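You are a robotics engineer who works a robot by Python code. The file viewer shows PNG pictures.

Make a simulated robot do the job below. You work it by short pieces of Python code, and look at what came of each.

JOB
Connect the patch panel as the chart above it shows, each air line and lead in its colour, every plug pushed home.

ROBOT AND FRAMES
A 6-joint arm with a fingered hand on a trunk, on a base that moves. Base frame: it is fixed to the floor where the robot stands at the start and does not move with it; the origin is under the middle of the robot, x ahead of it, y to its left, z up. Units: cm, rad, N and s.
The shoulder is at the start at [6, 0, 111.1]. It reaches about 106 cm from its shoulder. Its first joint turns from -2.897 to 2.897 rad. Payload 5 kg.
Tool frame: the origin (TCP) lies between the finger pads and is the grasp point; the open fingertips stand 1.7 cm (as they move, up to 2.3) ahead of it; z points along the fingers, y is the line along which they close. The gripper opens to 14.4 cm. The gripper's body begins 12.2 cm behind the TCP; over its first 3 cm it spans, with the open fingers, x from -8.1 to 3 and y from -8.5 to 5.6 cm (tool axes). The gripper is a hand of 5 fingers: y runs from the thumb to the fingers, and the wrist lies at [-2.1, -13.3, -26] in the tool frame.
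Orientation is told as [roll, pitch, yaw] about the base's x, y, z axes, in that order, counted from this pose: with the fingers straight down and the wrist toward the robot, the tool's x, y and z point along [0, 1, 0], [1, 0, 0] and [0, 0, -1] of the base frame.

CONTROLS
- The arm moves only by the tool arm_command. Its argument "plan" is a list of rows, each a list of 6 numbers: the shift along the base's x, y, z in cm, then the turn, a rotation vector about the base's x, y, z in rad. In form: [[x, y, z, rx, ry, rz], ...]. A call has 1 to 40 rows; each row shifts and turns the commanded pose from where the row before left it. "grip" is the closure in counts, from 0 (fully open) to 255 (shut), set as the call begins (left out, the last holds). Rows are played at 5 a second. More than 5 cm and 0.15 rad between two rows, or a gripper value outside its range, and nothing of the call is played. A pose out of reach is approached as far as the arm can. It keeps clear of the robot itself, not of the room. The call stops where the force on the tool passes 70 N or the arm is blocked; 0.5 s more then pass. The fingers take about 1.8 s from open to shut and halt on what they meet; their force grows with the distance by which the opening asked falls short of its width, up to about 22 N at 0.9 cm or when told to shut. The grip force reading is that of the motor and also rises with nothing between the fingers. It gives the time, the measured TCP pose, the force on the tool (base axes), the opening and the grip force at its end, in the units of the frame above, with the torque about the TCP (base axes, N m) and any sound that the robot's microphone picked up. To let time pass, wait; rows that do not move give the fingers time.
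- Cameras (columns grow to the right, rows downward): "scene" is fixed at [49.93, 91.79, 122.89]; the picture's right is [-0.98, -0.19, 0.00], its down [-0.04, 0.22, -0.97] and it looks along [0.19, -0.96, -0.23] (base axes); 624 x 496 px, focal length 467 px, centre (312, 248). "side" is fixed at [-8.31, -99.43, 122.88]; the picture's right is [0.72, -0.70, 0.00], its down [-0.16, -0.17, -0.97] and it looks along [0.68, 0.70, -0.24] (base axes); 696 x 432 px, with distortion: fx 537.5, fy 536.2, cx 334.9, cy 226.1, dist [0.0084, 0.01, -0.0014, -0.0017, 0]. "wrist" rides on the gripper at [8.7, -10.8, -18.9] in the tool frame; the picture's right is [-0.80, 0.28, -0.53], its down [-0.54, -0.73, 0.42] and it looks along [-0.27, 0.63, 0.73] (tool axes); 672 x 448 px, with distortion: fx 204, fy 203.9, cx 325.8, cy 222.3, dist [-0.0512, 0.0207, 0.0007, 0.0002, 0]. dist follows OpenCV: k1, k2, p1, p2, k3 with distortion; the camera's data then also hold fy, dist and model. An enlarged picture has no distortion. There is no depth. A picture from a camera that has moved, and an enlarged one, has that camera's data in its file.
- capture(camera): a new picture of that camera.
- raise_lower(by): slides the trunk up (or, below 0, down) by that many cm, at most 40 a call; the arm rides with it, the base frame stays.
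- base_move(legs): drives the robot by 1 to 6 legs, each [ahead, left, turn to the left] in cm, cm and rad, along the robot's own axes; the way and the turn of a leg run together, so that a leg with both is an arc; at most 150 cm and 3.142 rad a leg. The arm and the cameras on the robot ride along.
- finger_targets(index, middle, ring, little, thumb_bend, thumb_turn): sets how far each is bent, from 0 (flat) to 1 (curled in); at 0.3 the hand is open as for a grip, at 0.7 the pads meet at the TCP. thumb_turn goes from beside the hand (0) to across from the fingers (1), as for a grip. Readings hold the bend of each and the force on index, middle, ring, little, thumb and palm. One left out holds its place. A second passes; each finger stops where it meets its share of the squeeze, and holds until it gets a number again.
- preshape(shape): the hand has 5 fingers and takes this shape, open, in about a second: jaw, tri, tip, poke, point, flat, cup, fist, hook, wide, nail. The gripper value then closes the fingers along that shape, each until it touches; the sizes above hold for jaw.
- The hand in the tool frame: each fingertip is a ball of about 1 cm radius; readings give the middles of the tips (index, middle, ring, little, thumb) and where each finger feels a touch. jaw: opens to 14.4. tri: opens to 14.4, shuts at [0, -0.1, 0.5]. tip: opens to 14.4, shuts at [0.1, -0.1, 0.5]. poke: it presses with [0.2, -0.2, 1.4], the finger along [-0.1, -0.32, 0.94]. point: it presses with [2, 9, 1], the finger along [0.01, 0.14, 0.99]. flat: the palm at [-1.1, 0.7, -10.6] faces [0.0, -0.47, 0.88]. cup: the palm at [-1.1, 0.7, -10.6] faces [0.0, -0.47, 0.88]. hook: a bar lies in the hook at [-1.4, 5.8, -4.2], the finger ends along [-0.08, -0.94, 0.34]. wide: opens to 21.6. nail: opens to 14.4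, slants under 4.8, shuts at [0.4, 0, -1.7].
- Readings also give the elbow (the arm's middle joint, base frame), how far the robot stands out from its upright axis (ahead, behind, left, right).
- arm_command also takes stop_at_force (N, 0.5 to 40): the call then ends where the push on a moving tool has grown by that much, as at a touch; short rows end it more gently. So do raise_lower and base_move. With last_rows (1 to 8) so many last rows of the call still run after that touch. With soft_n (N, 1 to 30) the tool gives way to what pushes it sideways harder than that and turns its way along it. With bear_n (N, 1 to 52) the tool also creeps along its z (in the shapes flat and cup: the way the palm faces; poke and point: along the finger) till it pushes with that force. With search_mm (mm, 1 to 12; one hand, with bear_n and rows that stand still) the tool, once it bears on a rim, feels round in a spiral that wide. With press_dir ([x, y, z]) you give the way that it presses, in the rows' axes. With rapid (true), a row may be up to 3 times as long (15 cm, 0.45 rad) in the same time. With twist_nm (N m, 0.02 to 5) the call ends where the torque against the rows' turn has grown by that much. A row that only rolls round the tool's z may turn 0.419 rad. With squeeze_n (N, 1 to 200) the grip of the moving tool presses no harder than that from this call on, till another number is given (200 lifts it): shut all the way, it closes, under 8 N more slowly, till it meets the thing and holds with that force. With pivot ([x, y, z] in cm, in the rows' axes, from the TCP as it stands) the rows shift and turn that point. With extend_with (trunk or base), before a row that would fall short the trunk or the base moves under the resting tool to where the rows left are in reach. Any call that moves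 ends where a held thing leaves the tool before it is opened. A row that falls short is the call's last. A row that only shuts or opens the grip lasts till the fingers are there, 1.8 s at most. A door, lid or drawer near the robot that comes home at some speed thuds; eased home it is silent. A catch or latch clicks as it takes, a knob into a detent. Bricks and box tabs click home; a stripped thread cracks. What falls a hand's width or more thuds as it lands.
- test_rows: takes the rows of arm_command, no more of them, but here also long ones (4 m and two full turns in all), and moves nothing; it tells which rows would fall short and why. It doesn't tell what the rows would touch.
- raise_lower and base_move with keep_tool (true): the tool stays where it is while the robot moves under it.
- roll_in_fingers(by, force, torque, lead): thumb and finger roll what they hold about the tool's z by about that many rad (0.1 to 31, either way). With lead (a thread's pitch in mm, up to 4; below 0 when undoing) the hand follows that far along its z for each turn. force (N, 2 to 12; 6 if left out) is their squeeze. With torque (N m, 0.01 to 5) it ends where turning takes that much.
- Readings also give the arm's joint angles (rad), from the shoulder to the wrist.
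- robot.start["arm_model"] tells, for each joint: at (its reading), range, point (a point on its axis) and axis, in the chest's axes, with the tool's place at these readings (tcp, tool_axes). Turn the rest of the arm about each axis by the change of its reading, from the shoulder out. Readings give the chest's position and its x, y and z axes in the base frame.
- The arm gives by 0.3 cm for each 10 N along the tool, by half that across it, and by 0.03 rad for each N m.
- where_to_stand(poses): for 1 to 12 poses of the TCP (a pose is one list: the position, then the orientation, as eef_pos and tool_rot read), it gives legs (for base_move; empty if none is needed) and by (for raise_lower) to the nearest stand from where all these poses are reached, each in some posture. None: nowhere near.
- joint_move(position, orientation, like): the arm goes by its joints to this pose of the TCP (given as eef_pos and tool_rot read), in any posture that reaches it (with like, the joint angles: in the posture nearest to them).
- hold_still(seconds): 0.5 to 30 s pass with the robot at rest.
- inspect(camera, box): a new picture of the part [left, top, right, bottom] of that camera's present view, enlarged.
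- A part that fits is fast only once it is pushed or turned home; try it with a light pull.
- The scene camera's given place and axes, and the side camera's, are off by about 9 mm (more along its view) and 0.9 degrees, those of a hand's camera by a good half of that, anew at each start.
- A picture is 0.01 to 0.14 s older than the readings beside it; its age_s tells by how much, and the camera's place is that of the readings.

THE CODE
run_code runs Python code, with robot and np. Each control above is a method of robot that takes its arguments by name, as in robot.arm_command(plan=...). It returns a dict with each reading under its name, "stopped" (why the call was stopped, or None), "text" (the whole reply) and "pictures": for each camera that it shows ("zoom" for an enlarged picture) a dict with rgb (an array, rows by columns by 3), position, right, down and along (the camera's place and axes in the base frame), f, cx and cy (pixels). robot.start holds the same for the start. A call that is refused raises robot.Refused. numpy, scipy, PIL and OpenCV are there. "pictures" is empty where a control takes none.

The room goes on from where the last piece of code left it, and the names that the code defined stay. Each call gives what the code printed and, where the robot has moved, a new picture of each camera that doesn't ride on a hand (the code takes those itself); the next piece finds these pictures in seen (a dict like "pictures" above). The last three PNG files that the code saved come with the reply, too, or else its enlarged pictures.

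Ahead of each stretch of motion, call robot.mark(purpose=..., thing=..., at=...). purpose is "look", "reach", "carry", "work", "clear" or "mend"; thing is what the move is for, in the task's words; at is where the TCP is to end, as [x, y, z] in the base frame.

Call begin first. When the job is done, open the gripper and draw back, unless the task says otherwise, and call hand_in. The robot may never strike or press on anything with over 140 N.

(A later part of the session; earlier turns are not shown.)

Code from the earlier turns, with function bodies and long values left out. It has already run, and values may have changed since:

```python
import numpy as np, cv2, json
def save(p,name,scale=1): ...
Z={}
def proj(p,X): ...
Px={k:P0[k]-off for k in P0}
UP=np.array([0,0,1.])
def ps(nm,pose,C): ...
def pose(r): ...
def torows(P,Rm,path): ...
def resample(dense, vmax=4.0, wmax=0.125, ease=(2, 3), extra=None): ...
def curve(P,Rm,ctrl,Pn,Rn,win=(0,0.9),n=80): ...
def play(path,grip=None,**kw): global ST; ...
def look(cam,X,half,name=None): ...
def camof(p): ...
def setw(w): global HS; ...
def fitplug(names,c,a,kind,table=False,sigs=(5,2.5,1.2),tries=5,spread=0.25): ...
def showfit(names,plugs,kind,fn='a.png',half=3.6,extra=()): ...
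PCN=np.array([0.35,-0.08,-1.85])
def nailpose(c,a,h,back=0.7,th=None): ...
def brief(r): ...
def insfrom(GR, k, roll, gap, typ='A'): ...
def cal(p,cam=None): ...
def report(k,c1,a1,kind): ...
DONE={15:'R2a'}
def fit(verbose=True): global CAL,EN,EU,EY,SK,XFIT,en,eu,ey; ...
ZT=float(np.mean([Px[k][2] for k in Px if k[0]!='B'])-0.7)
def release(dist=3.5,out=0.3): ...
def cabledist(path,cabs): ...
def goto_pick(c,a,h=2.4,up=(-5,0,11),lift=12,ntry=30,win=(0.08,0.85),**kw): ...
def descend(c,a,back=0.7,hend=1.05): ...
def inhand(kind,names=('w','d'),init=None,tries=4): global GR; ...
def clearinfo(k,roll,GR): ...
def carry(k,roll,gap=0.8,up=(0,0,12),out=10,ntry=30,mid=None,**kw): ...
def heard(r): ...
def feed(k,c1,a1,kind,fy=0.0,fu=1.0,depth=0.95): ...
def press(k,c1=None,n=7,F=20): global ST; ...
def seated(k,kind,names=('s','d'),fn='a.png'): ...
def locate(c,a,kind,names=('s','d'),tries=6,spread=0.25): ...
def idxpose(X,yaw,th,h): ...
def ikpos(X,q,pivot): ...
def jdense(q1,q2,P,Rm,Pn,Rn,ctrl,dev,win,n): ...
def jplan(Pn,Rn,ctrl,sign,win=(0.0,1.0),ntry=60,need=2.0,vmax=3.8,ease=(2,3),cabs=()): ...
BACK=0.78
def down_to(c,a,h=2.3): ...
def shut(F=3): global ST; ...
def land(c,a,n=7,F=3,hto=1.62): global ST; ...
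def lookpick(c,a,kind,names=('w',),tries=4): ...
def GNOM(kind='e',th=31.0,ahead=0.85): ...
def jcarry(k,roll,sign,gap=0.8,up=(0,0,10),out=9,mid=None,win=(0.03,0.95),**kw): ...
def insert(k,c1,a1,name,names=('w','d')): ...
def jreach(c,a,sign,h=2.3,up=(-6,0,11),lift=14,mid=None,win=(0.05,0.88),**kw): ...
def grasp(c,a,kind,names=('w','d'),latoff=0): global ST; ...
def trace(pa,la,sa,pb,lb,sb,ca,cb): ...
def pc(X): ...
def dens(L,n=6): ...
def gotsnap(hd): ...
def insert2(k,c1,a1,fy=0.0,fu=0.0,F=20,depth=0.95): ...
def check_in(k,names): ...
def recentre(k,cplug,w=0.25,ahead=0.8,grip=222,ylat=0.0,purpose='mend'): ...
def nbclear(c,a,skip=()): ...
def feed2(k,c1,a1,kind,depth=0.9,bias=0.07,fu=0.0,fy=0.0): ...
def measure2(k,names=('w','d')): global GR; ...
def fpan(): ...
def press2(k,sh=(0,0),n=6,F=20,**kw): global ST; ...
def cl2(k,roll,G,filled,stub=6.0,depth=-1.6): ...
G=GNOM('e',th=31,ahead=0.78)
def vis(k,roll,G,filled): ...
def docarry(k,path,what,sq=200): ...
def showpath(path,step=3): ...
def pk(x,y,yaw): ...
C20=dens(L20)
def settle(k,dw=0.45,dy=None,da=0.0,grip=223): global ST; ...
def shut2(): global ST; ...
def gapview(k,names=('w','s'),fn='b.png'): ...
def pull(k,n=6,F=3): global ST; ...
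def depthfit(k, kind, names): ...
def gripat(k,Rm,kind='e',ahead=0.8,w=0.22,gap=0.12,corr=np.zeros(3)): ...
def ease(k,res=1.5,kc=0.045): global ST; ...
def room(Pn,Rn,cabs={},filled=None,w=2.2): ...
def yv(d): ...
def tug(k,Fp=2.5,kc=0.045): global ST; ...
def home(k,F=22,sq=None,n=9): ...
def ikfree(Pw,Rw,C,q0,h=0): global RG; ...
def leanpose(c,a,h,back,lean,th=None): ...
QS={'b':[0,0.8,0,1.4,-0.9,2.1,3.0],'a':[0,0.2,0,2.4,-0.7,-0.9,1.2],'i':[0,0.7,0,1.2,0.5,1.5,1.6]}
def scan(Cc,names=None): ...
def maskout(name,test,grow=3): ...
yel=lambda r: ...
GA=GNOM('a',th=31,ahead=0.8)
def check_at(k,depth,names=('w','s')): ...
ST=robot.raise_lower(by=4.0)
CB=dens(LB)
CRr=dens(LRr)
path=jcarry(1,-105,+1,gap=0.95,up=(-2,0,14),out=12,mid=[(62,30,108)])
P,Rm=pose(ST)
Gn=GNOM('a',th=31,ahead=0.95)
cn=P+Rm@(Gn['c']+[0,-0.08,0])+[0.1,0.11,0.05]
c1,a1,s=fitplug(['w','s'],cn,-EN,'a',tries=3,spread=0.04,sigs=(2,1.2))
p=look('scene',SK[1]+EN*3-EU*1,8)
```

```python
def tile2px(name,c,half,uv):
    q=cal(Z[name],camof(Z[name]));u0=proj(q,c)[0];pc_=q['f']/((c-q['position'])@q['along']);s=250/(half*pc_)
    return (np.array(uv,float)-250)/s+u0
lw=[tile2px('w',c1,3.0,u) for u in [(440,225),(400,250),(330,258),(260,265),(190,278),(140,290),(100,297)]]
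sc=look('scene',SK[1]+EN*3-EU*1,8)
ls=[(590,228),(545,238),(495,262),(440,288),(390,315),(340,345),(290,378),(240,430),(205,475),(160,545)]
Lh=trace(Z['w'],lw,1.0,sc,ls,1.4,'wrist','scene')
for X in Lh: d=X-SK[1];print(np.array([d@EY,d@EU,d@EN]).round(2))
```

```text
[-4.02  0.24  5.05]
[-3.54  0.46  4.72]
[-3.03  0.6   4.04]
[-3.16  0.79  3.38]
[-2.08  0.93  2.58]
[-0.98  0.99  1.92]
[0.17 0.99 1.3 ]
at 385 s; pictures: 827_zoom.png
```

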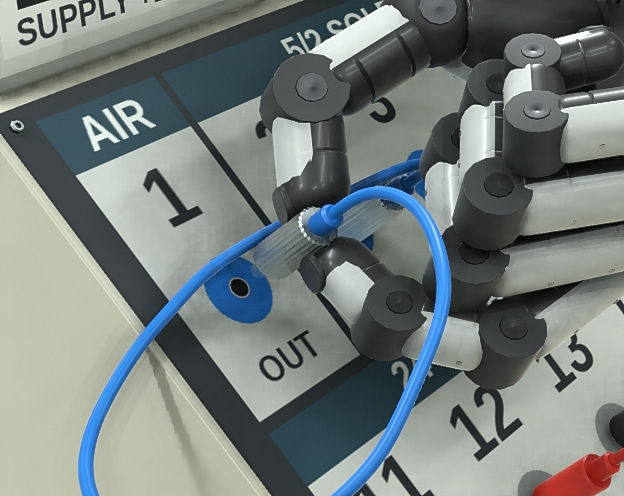

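```python
GR=dict(c=Rm.T@(c1-P),a=Rm.T@a1,kind='a')
d=feed2(1,c1,a1,'a',depth=0.75);print(fpan())
gapview(1)
```

```text
t 387.6 stopped None pos [ 89.59  39.62 100.04] err [-0.01 -0.07  0.1 ] rot err [-0.001  0.002  0.002] F [-5.1, 0.1, 3.5] w 0.53 ff [13.3, 0.1, 0.0, 0.0, 12.2, 0.0] q [-0.28  0.92  0.74  0.57  1.39  2.2 ] chest z 96.2
depth by arm 0.69 F 6.2 [-0.02, 0.04, -0.06] [0.47, 1.29, -1.57] [0.23, -1.49, -1.82] []
[-0.1 -0.1  6.2]
at 388 s; pictures: scene, side, b.png
```

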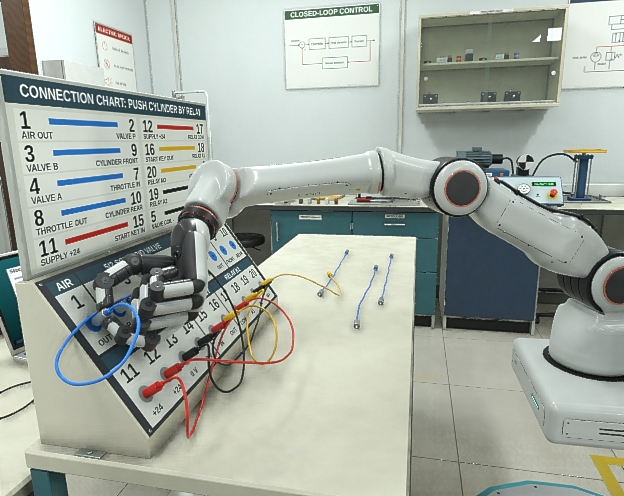

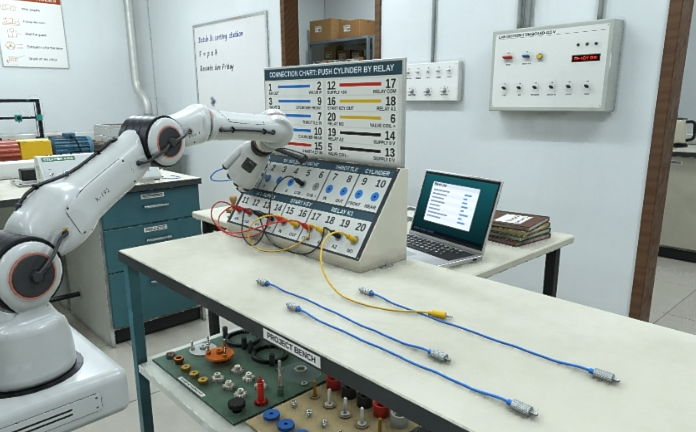

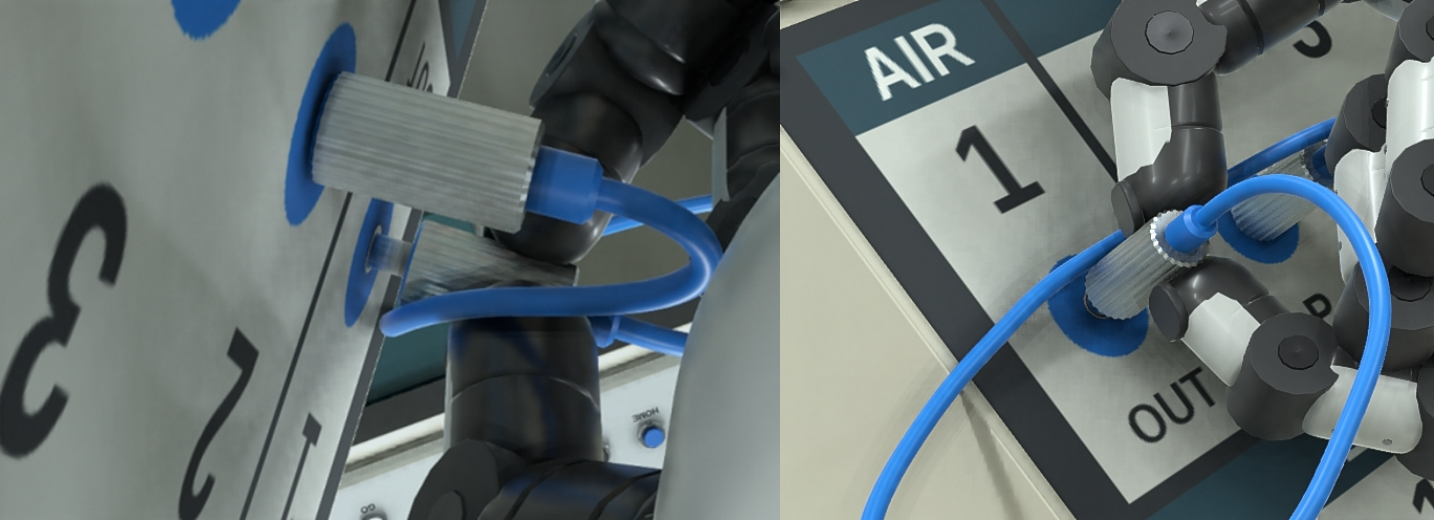

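```python
shut2();print(fpan())
ok=home(1,F=23) if ST['fingertips'][0][0]<0.7 else False
gapview(1)
```

```text
{'t': 388.2, 'stopped': None, 'eef_pos': [89.62, 39.59, 100.04], 'force': [-4.3, 0.2, 2.8], 'mean force': [-4.52, 0.73, 3.14], 'width': 0.45, 'grip_force': 22.2, 'finger forces': [19.7, 0.0, 0.1, 0.0, 18.7, 0.0], 'touch': [[0.25, 0.46, -0.85], None, None, None, [0.29, -0.69, -0.95]]} tips [0.38, 1.13, -1.46] [0.16, -1.39, -1.73] []
[ 0.1 -0.2  5.1]
press: F(y,u,n) [-1.2 -3.6 19.8] moved [ 0.32  0.02 -0.74] ff 26.7 22.4 w 0.45 [0.44, 1.17, -1.51] [-0.18, -1.41, -1.96] stopped None []
press: F(y,u,n) [-2.3 -2.1 20.7] moved [-0.12 -0.07 -0.48] ff 26.1 23.8 w 0.48 [0.44, 1.17, -1.51] [-0.23, -1.34, -1.88] stopped None []
NO SNAP
at 392 s; pictures: scene, side, b.png
```

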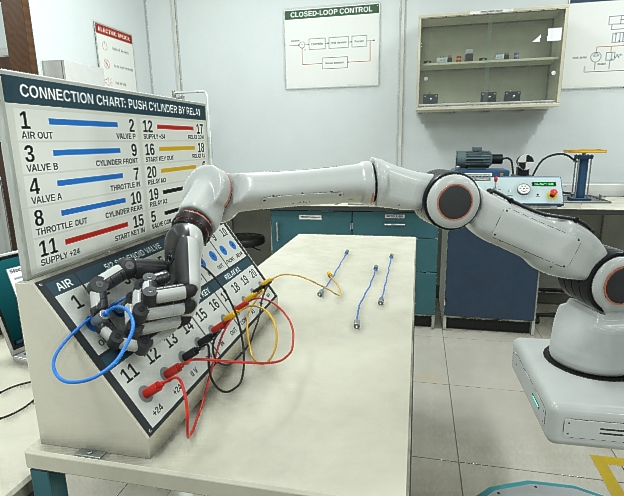

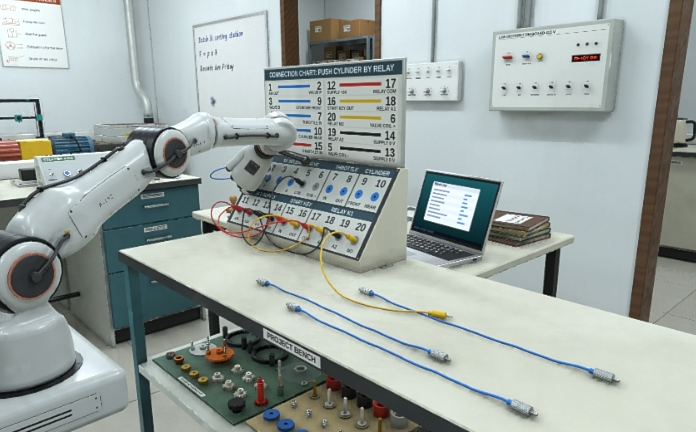

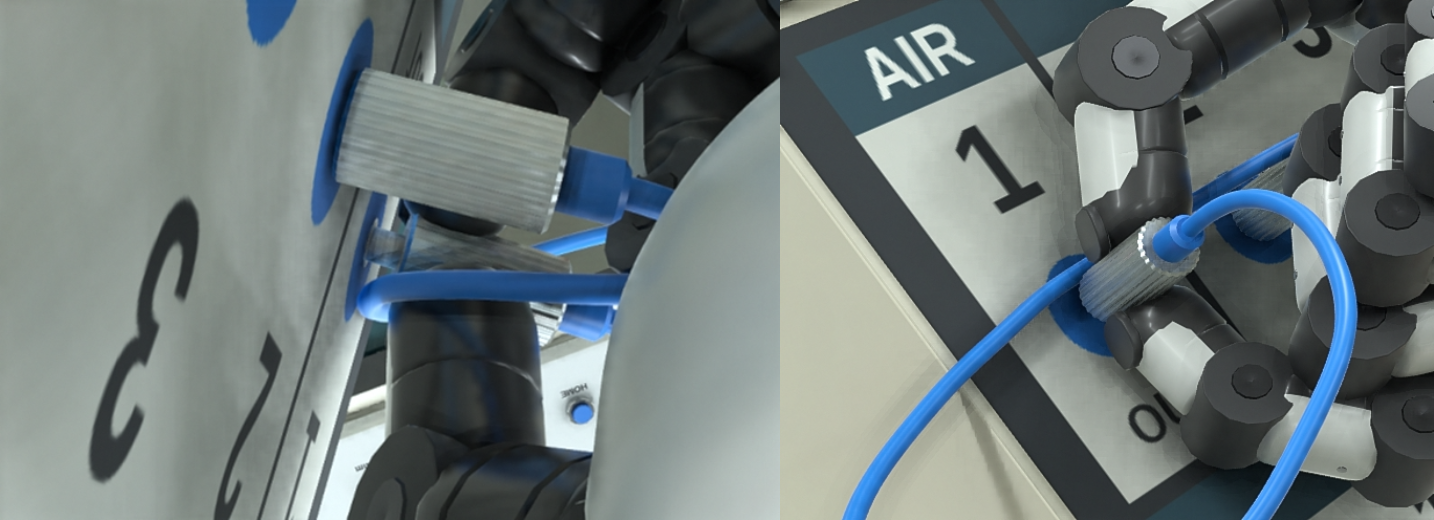

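```python
robot.mark(purpose='mend',thing='air plug in socket 1',at=[float(x) for x in pose(ST)[0]+EN*2.2])
f=fpan();dd=EN*f[2]*0.04
ST=robot.arm_command(plan=[[float(x) for x in dd*g]+[0,0,0] for g in (0.6,0.4,0)],grip=225);print(fpan(),ST['width'],ST['fingertips'][0],ST['fingertips'][4])
P,Rm=pose(ST);corr=np.array([0.116,0.129,0.052])
Pn=gripat(1,Rm,kind='a',gap=0.5,corr=corr,ahead=2.05,w=0.1);d=Pn-P;print(np.array([d@EY,d@EU,d@EN]).round(2))
gapview(1)
```

```text
[-0.9 -1.8  4.1] 1.76 [0.44, 1.96, -1.62] [0.29, -1.97, -1.71]
[0.17 0.4  2.4 ]
at 393 s; pictures: scene, side, b.png
```

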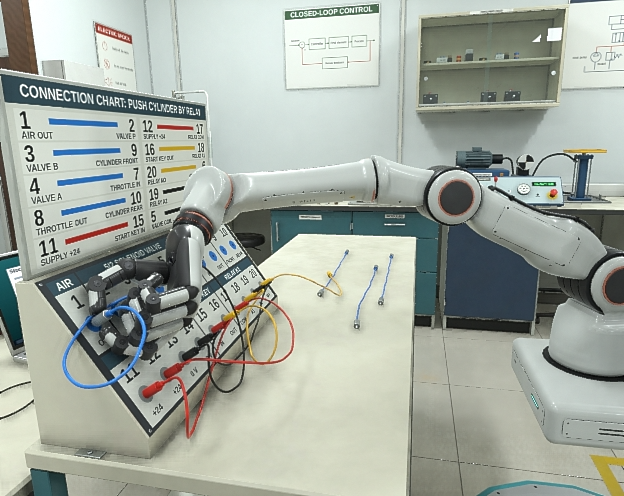

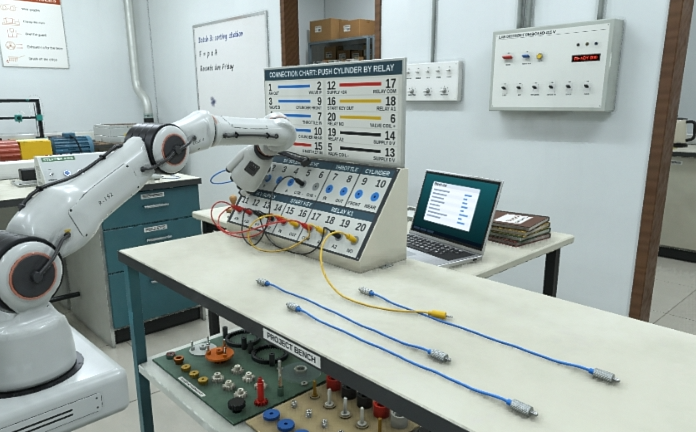

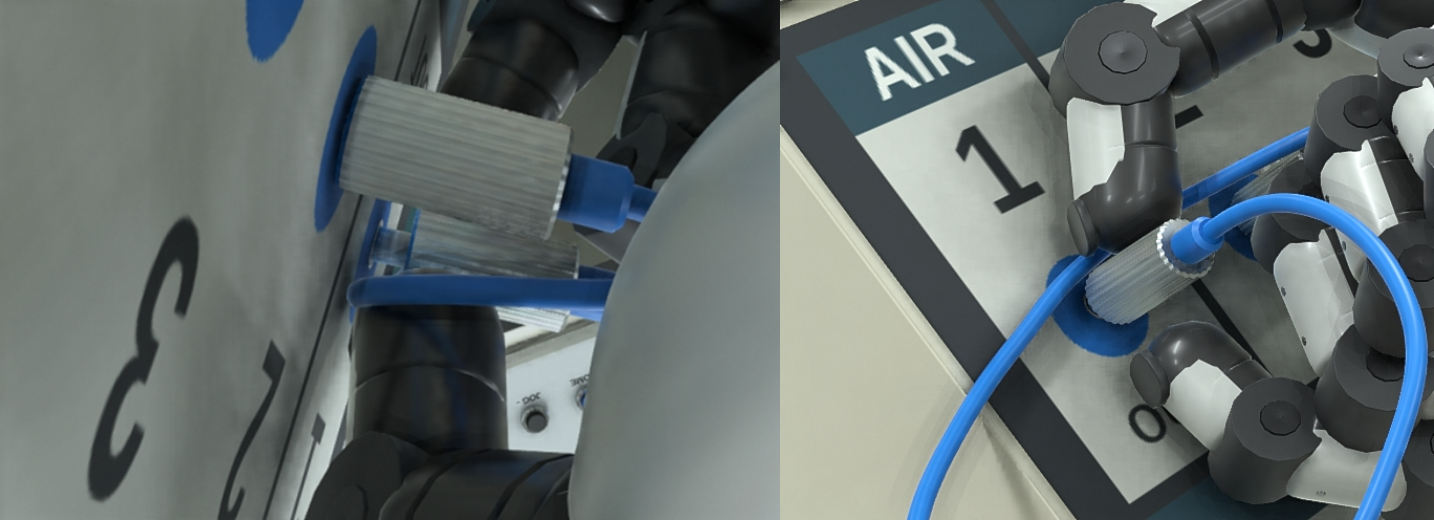

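```python
dl=d-EN*(d@EN);dn=EN*(d@EN+0.15)
play([(P+dl*f+dn*g,Rm) for f,g in ((0.6,0.15),(1,0.55),(1,0.9),(1,1))])
dd=pose(ST)[0]-Pn;print('off',np.array([dd@EY,dd@EU,dd@EN]).round(2),fpan())
gapview(1)
```

```text
t 395.2 stopped None pos [ 88.5   39.78 101.01] err [-0.08 -0.23  0.21] rot err [ 0.    -0.002  0.001] F [-0.6, 0.1, -0.1] w 1.81 ff [0.1, 0.1, 0.1, 0.0, 0.0, 0.0] q [-0.28  0.88  0.78  0.58  1.38  2.2 ] chest z 96.15
off [-0.23  0.13  0.33] [ 0.1 -0.4  0.4]
at 395 s; pictures: scene, side, b.png
```

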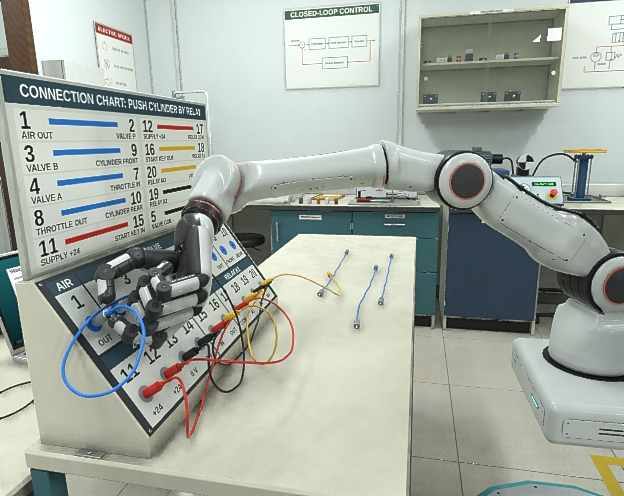

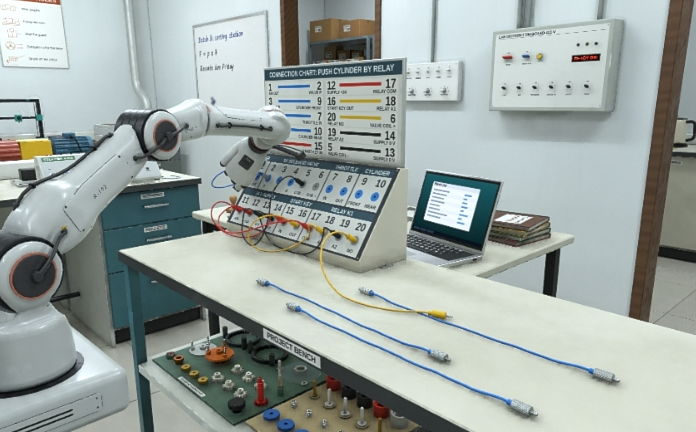

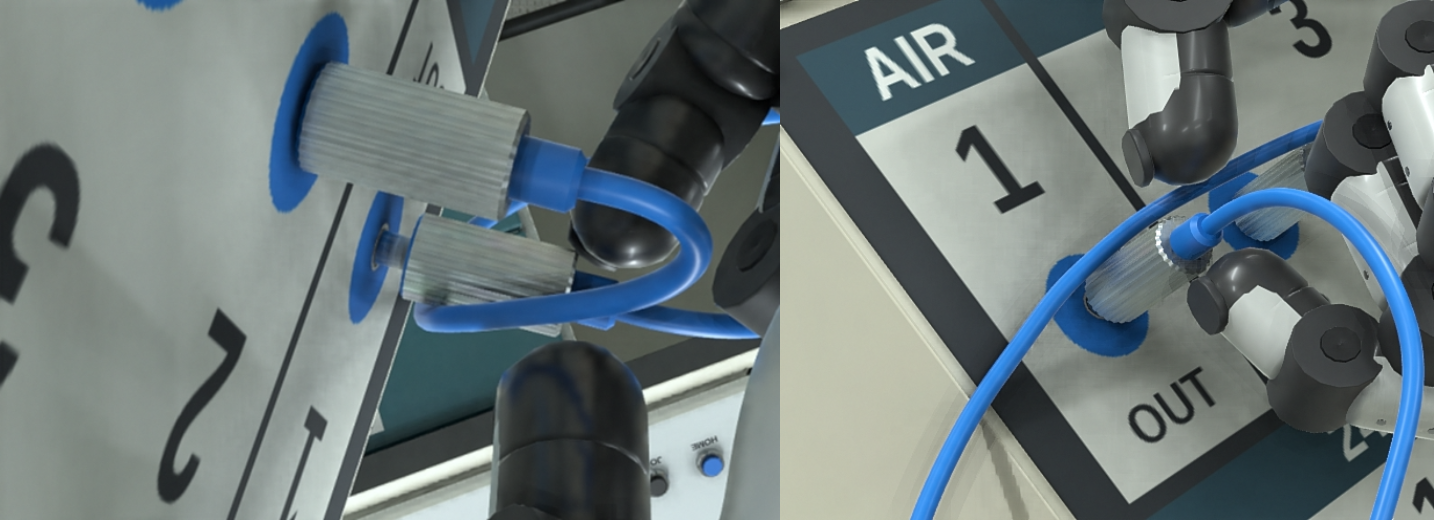

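```python
sh=EY*0.28-EU*0.1-EN*0.3
ST=robot.arm_command(plan=[[float(x) for x in sh]+[0,0,0]])
ST=robot.arm_command(plan=[[0]*6]*2,grip=255,squeeze_n=12);brief(ST);print(fpan())
P,Rm=pose(ST)
def tipspan(k,corr=np.zeros(3)):
    P,Rm=pose(ST)
    for t in (ST['fingertips'][0],ST['fingertips'][4])+((ST['touch'][0],ST['touch'][4]) if ST.get('touch') else ()):
        if t is None: continue
        X=P+corr+Rm@t-SK[k];print('   ',np.array([X@EY,X@EU,X@EN]).round(2),end='')
    print()
tipspan(1,corr);gapview(1)
```

```text
{'t': 397.1, 'stopped': None, 'eef_pos': [88.71, 40.19, 100.78], 'force': [-3.6, 0.6, 3.0], 'mean force': [-1.75, 0.02, 0.91], 'width': 0.61, 'grip_force': 11.8, 'finger forces': [8.2, 0.1, 0.1, 0.0, 8.5, 0.0], 'touch': [[0.81, 0.51, -1.37], None, None, None, [0.79, -0.78, -1.11]]} tips [0.53, 1.11, -1.66] [0.26, -1.37, -1.95] []
[0.5 0.4 4.7]
    [ 0.48 -1.11  3.63]    [-0.3   1.26  3.96]    [ 0.42 -0.51  3.23]    [0.29 0.79 3.08]
at 397 s; pictures: scene, side, b.png
```

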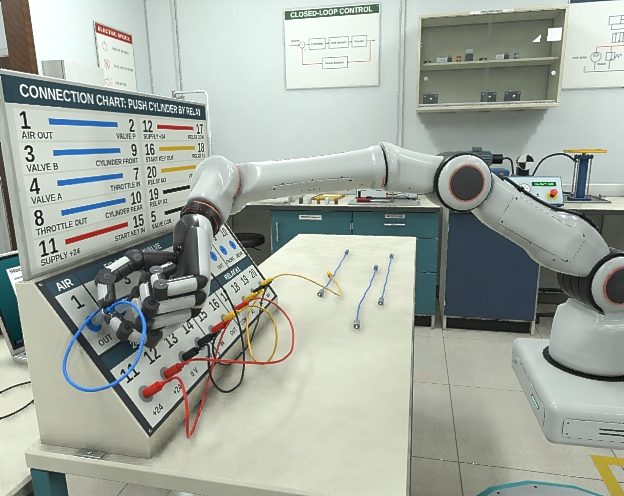

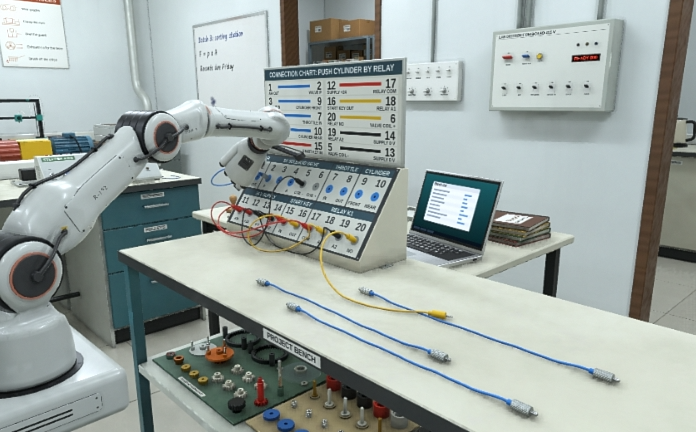

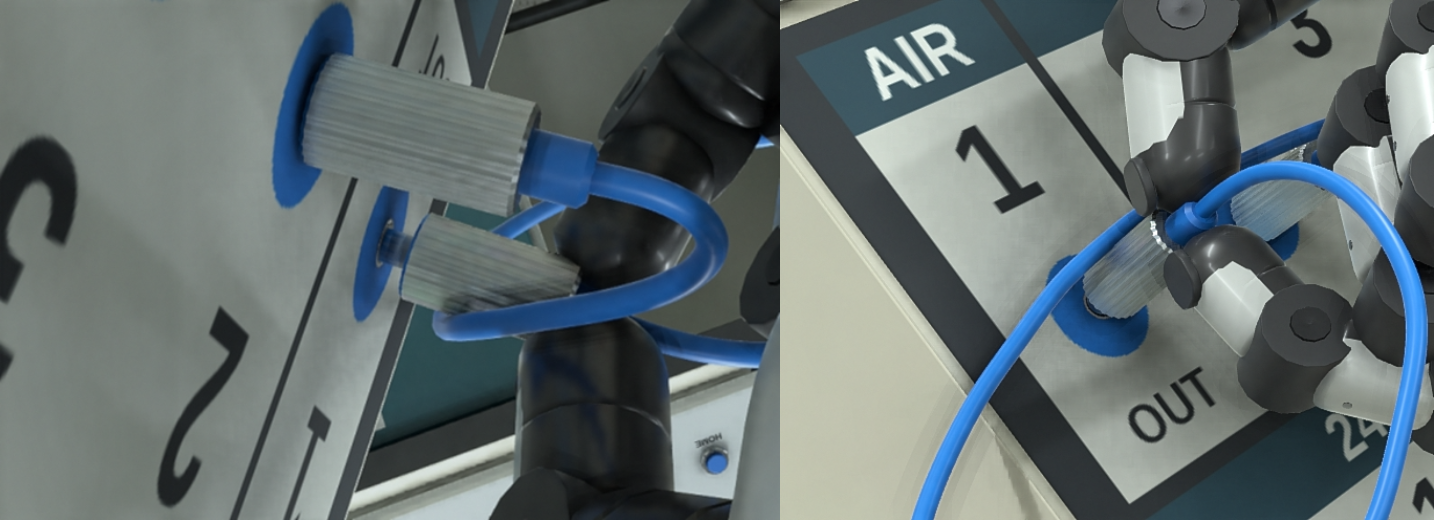

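```python
robot.mark(purpose='work',thing='air plug into socket 1',at=[float(x) for x in pose(ST)[0]-EN*0.6])
hd=press2(1,(-0.2,-0.08),n=9,F=26,grip=255,squeeze_n=200)
tipspan(1,corr);gapview(1)
```

```text
press: F(y,u,n) [-1.6 -5.1 25.7] moved [-0.11  0.09 -0.79] ff 30.9 20.9 w 0.42 [0.53, 1.11, -1.66] [-0.02, -1.51, -1.81] stopped None ['heard: snap']
    [ 0.38 -1.02  2.85]    [-0.19  1.56  3.33]    [ 0.33 -0.39  2.49]    [0.24 0.77 2.48]
at 399 s; pictures: scene, side, b.png
```

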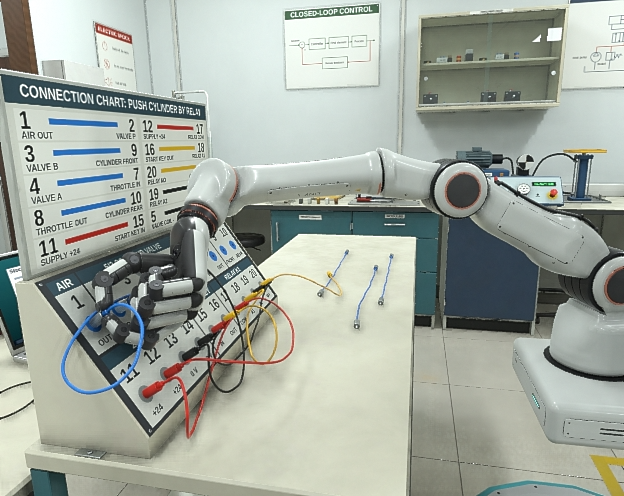

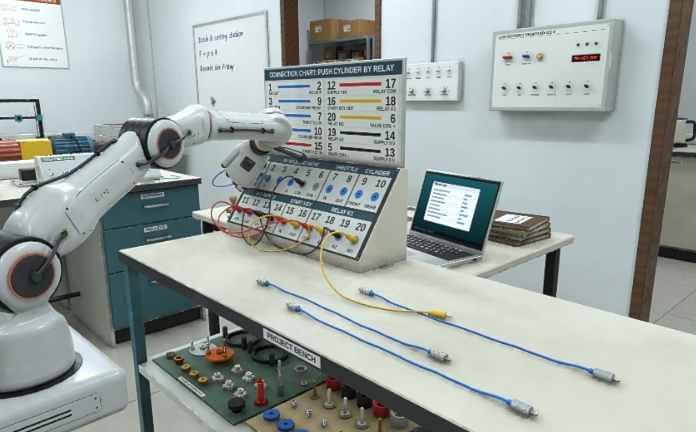

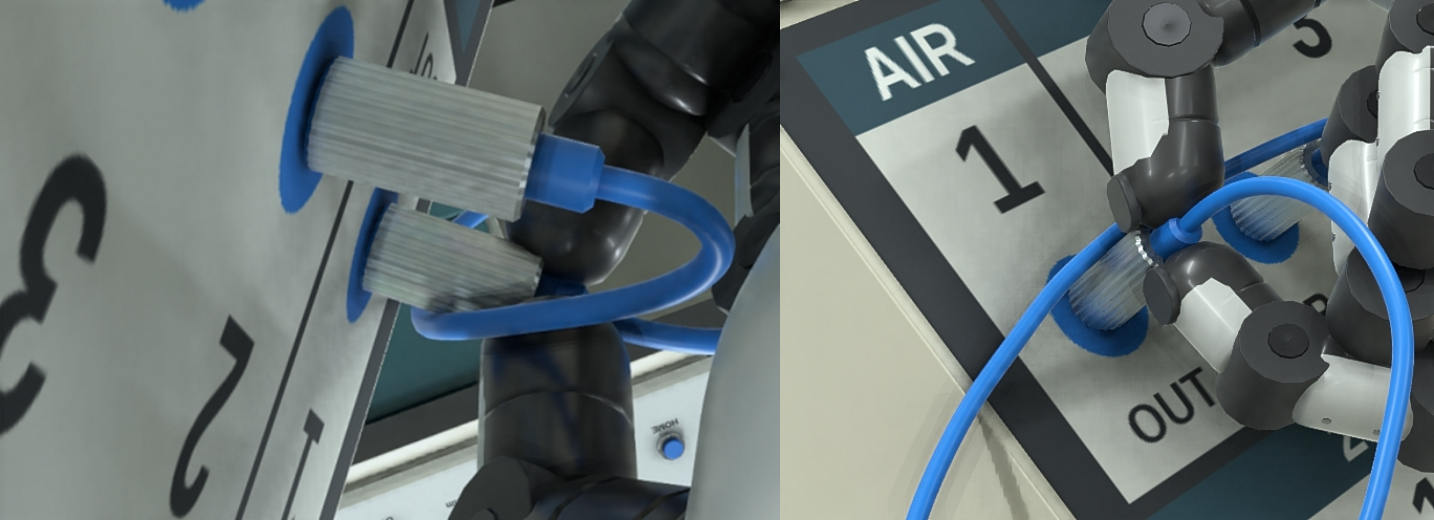

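```python
tug(1,Fp=1.0,kc=0.043);release();DONE[1]='B1b';gapview(1)
p=look('scene',SK[1]+EN*5-EU*2,11);save(p,'c.png',1.4)
c,a=locate(Px['B3a'],yv(95),'a',('s','d'))
```

```text
tug: F [ 1.9 -1.9  7.3] moved 0.24 []
t 403.3 stopped None pos [ 85.71  37.65 101.95] err [0.02 0.04 0.  ] rot err [-0.    -0.004  0.001] F [-0.7, 0.3, 1.2] w 2.51 ff [0.0, 0.1, 0.1, 0.0, 0.0, 0.0] q [-0.26  0.73  1.01  0.62  1.34  2.13] chest z 96.02
plug [59.148 -5.899 82.695] [-0.082  0.997  0.   ] yaw 94.7 score 53
at 403 s; pictures: scene, side, b.png, c.png, a.png
```

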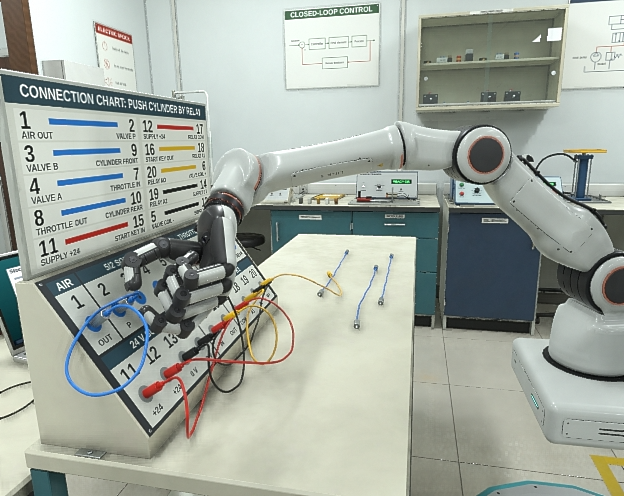

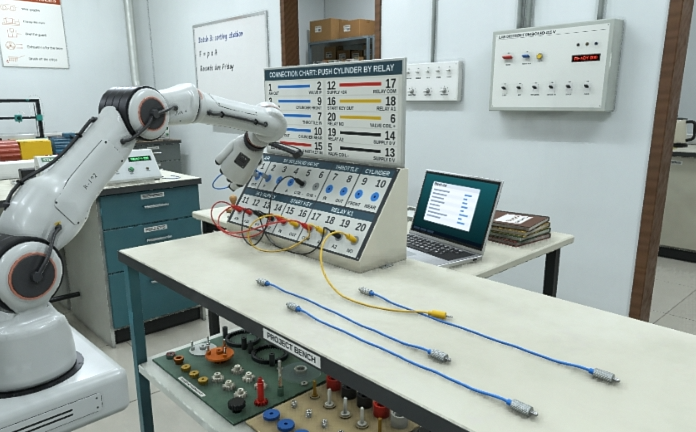

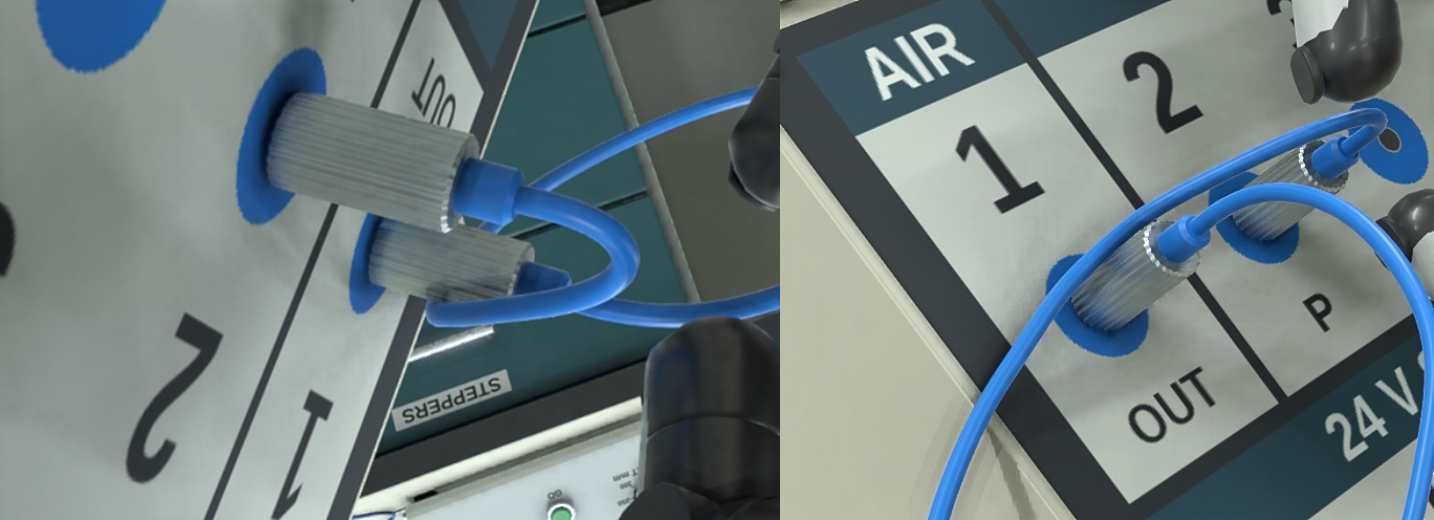

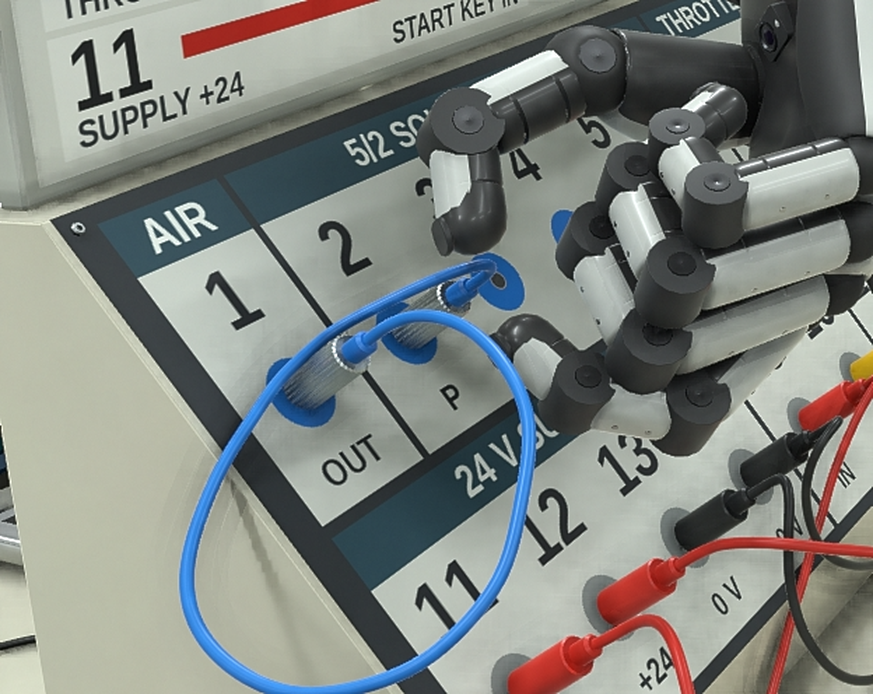

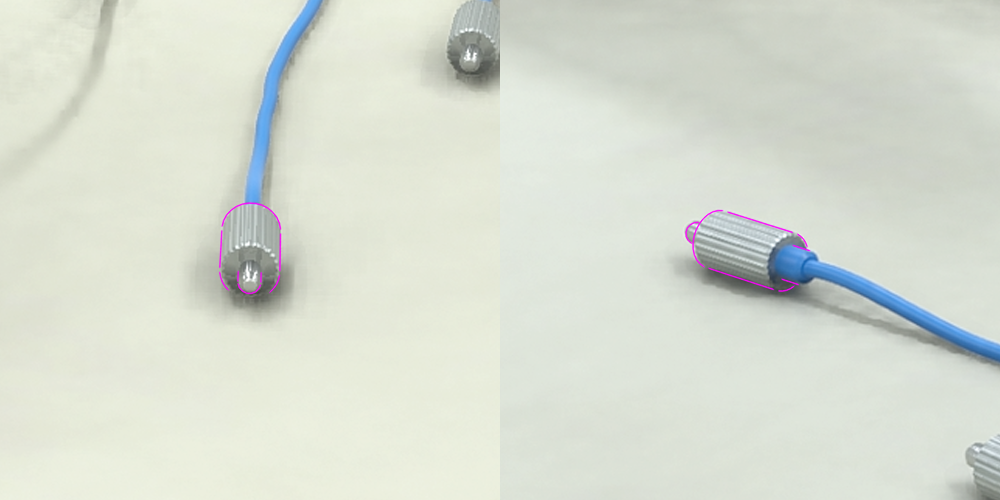

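```python
POS2={'B3a':(pk(59.2,-6,95),'a'),'i7':(insfrom(GA,7,-100,-1.3),'i'),'B3b':(pk(61,-26,-108),'b'),'i4':(insfrom(GA,4,-100,-1.3),'i'),'Y2b':(pk(70,-49,-85),'b'),'i6':(insfrom(G,6,-100,-1.6),'i'),'B4a':(pk(70.8,-26.4,90),'a'),'i8':(insfrom(GA,8,-100,-1.3),'i'),'B4b':(pk(70,-35,-100),'b'),'i10':(insfrom(GA,10,-100,-1.3),'i'),'B2a':(pk(54.5,-22,90),'a'),'i9':(insfrom(GA,9,-100,-1.3),'i'),'B2b':(pk(58,-38,-108),'b'),'i3':(insfrom(GA,3,-102,-1.3),'i')}
for Cc in ((9.5,-12.5,96),(11,-12,96),(11,-15,96)):
    scan(Cc)
    print('   ',[(nm,round(float(ikfree(*POS2[nm][0],np.array(Cc,float),QS[POS2[nm][1]])[0][j]),2)) for nm,j in (('B3a',5),('B4a',5),('B2a',5),('Y2b',3),('B4b',3))])
```

```text
(9.5, -12.5, 96) B3a:e2.44 i7:e1.10 B3b:2.81/2.28 i4:e1.01 Y2b:2.37/2.06 i6:e1.10 B4a:e1.87 i8:e1.07 B4b:2.41/2.48 i10:e0.92 B2a:e2.36 i9:e1.01 B2b:2.74/2.16 i3:e0.96
    [('B3a', -0.81), ('B4a', -1.03), ('B2a', -1.09), ('Y2b', 1.09), ('B4b', 0.98)]
(11, -12, 96) B3a:e2.47 i7:e1.18 B3b:2.84/2.24 i4:e1.10 Y2b:2.41/2.01 i6:e1.18 B4a:e1.90 i8:e1.15 B4b:2.48/2.40 i10:e1.00 B2a:e2.38 i9:e1.09 B2b:2.76/2.12 i3:e1.07
    [('B3a', -0.83), ('B4a', -1.05), ('B2a', -1.11), ('Y2b', 1.16), ('B4b', 1.07)]
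(11, -15, 96) B3a:e2.50 i7:e1.19 B3b:2.88/2.25 i4:e1.07 Y2b:2.44/2.02 i6:e1.18 B4a:e1.96 i8:e1.17 B4b:2.51/2.41 i10:e1.06 B2a:e2.44 i9:e1.13 B2b:2.80/2.13 i3:e1.01
    [('B3a', -0.76), ('B4a', -1.0), ('B2a', -1.06), ('Y2b', 1.21), ('B4b', 1.09)]
at 403 s; pictures: none, as the robot has not moved
```

```python
bm=np.array([4.8,-8.2,0])
Pn,Rn=nailpose(c,a,2.4,BACK)
Pv=Pn+[1.5,4,14]-bm;P,Rm=pose(ST);setw(2.4);A_=P+Rm@PCN;B_=Pv+Rn@PCN;print(B_)
path=jplan(Pv,Rn,[A_+[-12,-6,5],B_+[6,6,6]],-1,win=(0.05,1.0),ntry=80)
showpath(path,3);print(cabledist(path,[CRr]))
```

```text
[55.911  5.524 98.395]
jplan cost 37.8 dev [-0.62 -0.46  0.38] rows 28 clear [13.8  5.8  2. ] from [-0.26  0.73  1.01  0.62  1.34  2.13] to [ 0.2  -0.28  2.28 -1.96 -0.93  2.73] | every row is in reach
[ 83.6  35.3 102.5] z [ 0.58  0.81 -0.13] a [ 0.81 -0.03 -0.59] [14.4  7.   2.6]
[ 80.2  33.  103.6] z [ 0.62  0.75 -0.23] a [ 0.9  -0.18 -0.4 ] [15.1  9.6  6. ]
[ 77.6  30.9 104.2] z [ 0.66  0.7  -0.28] a [ 0.97 -0.22 -0.12] [15.5 11.   7.4]
[ 75.3  28.7 104.5] z [ 0.67  0.69 -0.28] a [ 0.97 -0.12  0.18] [16.4 12.2  8.4]
[ 73.   26.3 104.6] z [ 0.63  0.73 -0.26] a [0.9  0.09 0.43] [16.8 13.4  9.7]
[ 70.5  23.6 104.6] z [ 0.52  0.81 -0.28] a [0.73 0.38 0.57] [16.1 15.  11.1]
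[ 67.6  20.1 104.2] z [ 0.36  0.85 -0.38] a [0.49 0.66 0.57] [16.3 16.7 12.8]
[ 64.1  15.6 103.4] z [ 0.18  0.81 -0.56] a [0.24 0.88 0.42] [17.1 19.  14.8]
[ 59.5   9.7 101.2] z [ 0.03  0.64 -0.77] a [0.   0.99 0.15] [17.3 21.6 16.8]
[55.9  5.5 98.4] z [-0.04  0.53 -0.85] a [-0.1   0.99  0.01] [15.5 22.7 17.7]
[ 5.3  5.4  5.6  6.1  6.7  7.4  7.9  8.6  9.3 10.2 11.  11.5 12.  12.4 12.3 11.9 11.5 11.1 11.  11.1 11.4 11.7 12.3 12.9 12.9 13.3 13.6 13.9]
at 403 s; pictures: scene, side
```

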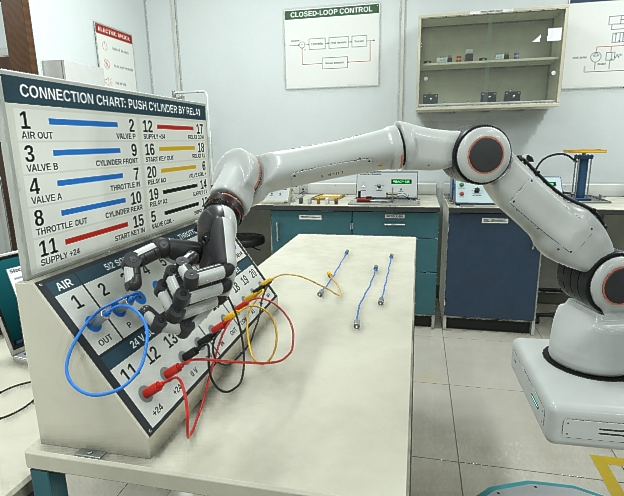

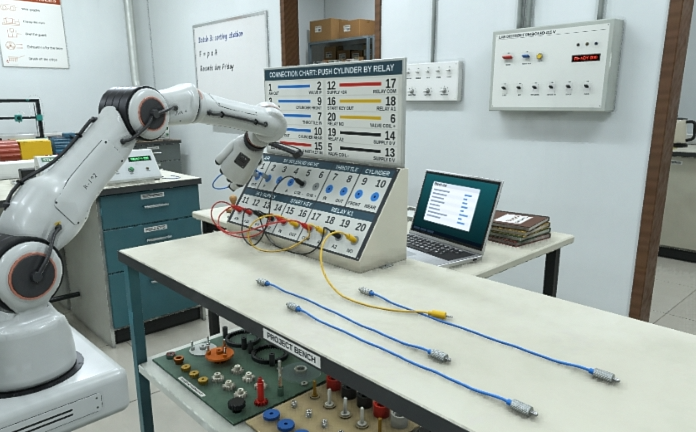

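```python
C5=dens(np.array([SK[5]+EN*3.4,SK[5]+EN*5.3+EY*0.8,[80.5,19,101],[78,21.5,96],[76.5,23,90]]))
print(cabledist(path,[C5]))
pathp=jplan(Pv,Rn,[A_+[-12,-6,5],B_+[6,6,6]],+1,win=(0.05,1.0),ntry=80)
showpath(pathp,3);print(cabledist(pathp,[C5]))
ps('B3a after',nailpose(c,a,1.3,BACK),np.array([10.5,-12.2,96.1]))
```

```text
[ 5.1  5.9  6.7  6.9  6.8  6.5  5.8  5.2  4.7  4.5  4.4  4.6  4.9  5.2  5.5  5.9  6.5  7.3  8.2  9.3 10.5 11.9 13.5 15.4 17.4 19.5 21.  21.7]
jplan cost 33.5 dev [-0.26 -0.05 -0.08] rows 25 clear [13.8  5.8  2. ] from [-0.26  0.73  1.01  0.62  1.34  2.13] to [ 0.2  -0.28  2.28  0.69  0.93 -0.9 ] | every row is in reach
[ 83.6  35.3 102.5] z [ 0.58  0.81 -0.13] a [ 0.81 -0.03 -0.59] [14.4  7.   2.6]
[ 78.6  31.7 104. ] z [ 0.47  0.87 -0.11] a [ 0.93  0.04 -0.37] [15.  10.9  7. ]
[ 75.1  28.5 104.5] z [ 0.33  0.94 -0.13] a [ 0.97  0.2  -0.12] [15.2 12.5  8. ]
[ 72.2  25.4 104.6] z [ 0.17  0.96 -0.21] a [0.91 0.4  0.09] [15.9 13.2  8.5]
[ 69.4  22.2 104.5] z [ 0.02  0.94 -0.33] a [0.76 0.61 0.23] [17.  14.1  9.5]
[ 66.5  18.7 104. ] z [-0.1   0.87 -0.48] a [0.53 0.8  0.28] [17.6 15.5 11.2]
[ 63.3  14.6 103.1] z [-0.15  0.76 -0.63] a [0.25 0.94 0.25] [17.5 17.7 13.1]
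[ 59.2   9.3 101. ] z [-0.11  0.62 -0.78] a [-0.    0.99  0.13] [17.1 20.7 15.9]
[55.9  5.5 98.4] z [-0.04  0.53 -0.85] a [-0.1   0.99  0.01] [15.5 22.7 17.7]
[ 5.1  5.4  5.7  5.5  5.4  5.   4.8  4.4  4.3  4.5  5.   5.5  6.2  6.9  7.8  8.7  9.7 10.8 12.1 13.5 15.2 17.2 19.3 20.9 21.7]
B3a after          [ 0.33 -0.02  2.47  1.14  0.81 -1.54]   [ 0.33 -0.02  2.47 -1.57 -0.81  2.03]
at 403 s; pictures: scene, side
```

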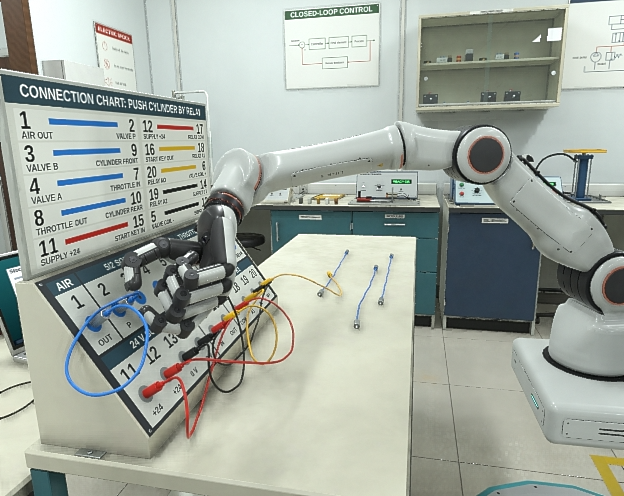

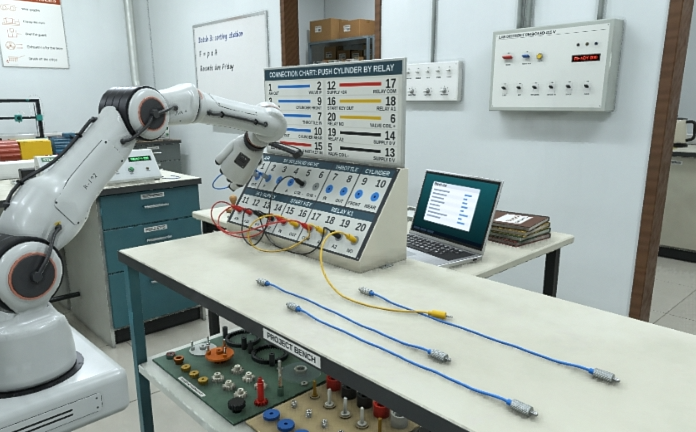

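```python
robot.mark(purpose='reach',thing='plug of the second air line',at=[float(x) for x in Pn])
play(pathp,grip=216)
ST=robot.base_move(legs=[[4.8,-8.2,0]]);print(ST['robot x, y, heading'],ST['chest position'],ST['eef_pos'],ST['stopped'])
P,Rm=pose(ST)
path=resample(curve(P,Rm,[Pn+(P-Pn)*[0.3,0.3,0.6],Pn+[0,0,4]],Pn,Rn,win=(0,0.7)),vmax=3.5)
t=robot.test_rows(plan=torows(P,Rm,path))['text'];print(t,cabledist(path,[C20]))
if t.startswith('every'):
    play(path)
    look('wrist',c,4,'w');look('scene',c,4,'s')
    c_w,a_w,s=fitplug(['w','s'],c,a,'a',table=True,tries=5,spread=0.1,sigs=(3,1.5));showfit(['w','s'],[(c_w,a_w)],'a',half=4)
    P,Rm=pose(ST);X=P+Rm@PCN;print(c_w,a_w,np.array([(X-c_w)@a_w,(X-c_w)@np.cross(a_w,UP),X[2]-ZT]).round(2))
```

```text
t 409.3 stopped None pos [56.25  6.24 96.67] err [0.31 0.03 0.03] rot err [0.002 0.001 0.   ] F [-0.1, -0.1, 0.3] w 2.06 ff [0.0, 0.1, 0.0, 0.1, 0.0, 0.0] q [ 0.2  -0.27  2.27  0.69  0.92 -0.9 ] chest z 96.12
[10.25, -12.31, 0.001] [10.33, -11.99, 96.09] [60.89, -1.54, 96.61] None
every row is in reach
fingertips at the last pose, as now bent (base frame): [[61.4, -6.4, 84.2], [59.0, -10.7, 87.7], [58.8, -13.3, 87.5], [58.9, -15.2, 87.4], [57.1, -7.0, 84.4]] [8.3 7.  6.  4.6 4.  3.9 4.1]
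t 413.0 stopped None pos [59.21 -5.8  82.73] err [-0.03  0.19  0.09] rot err [-0.002 -0.     0.001] F [-0.8, -0.1, -0.7] w 2.06 ff [0.1, 0.0, 0.0, 0.0, 0.0, 0.1] q [ 0.33 -0.05  2.46  1.1   0.82 -1.48] chest z 96.2
[59.088 -5.945 82.695] [-0.11   0.994  0.   ] [-0.55  0.04  2.49]
at 413 s; pictures: scene, side, a.png
```

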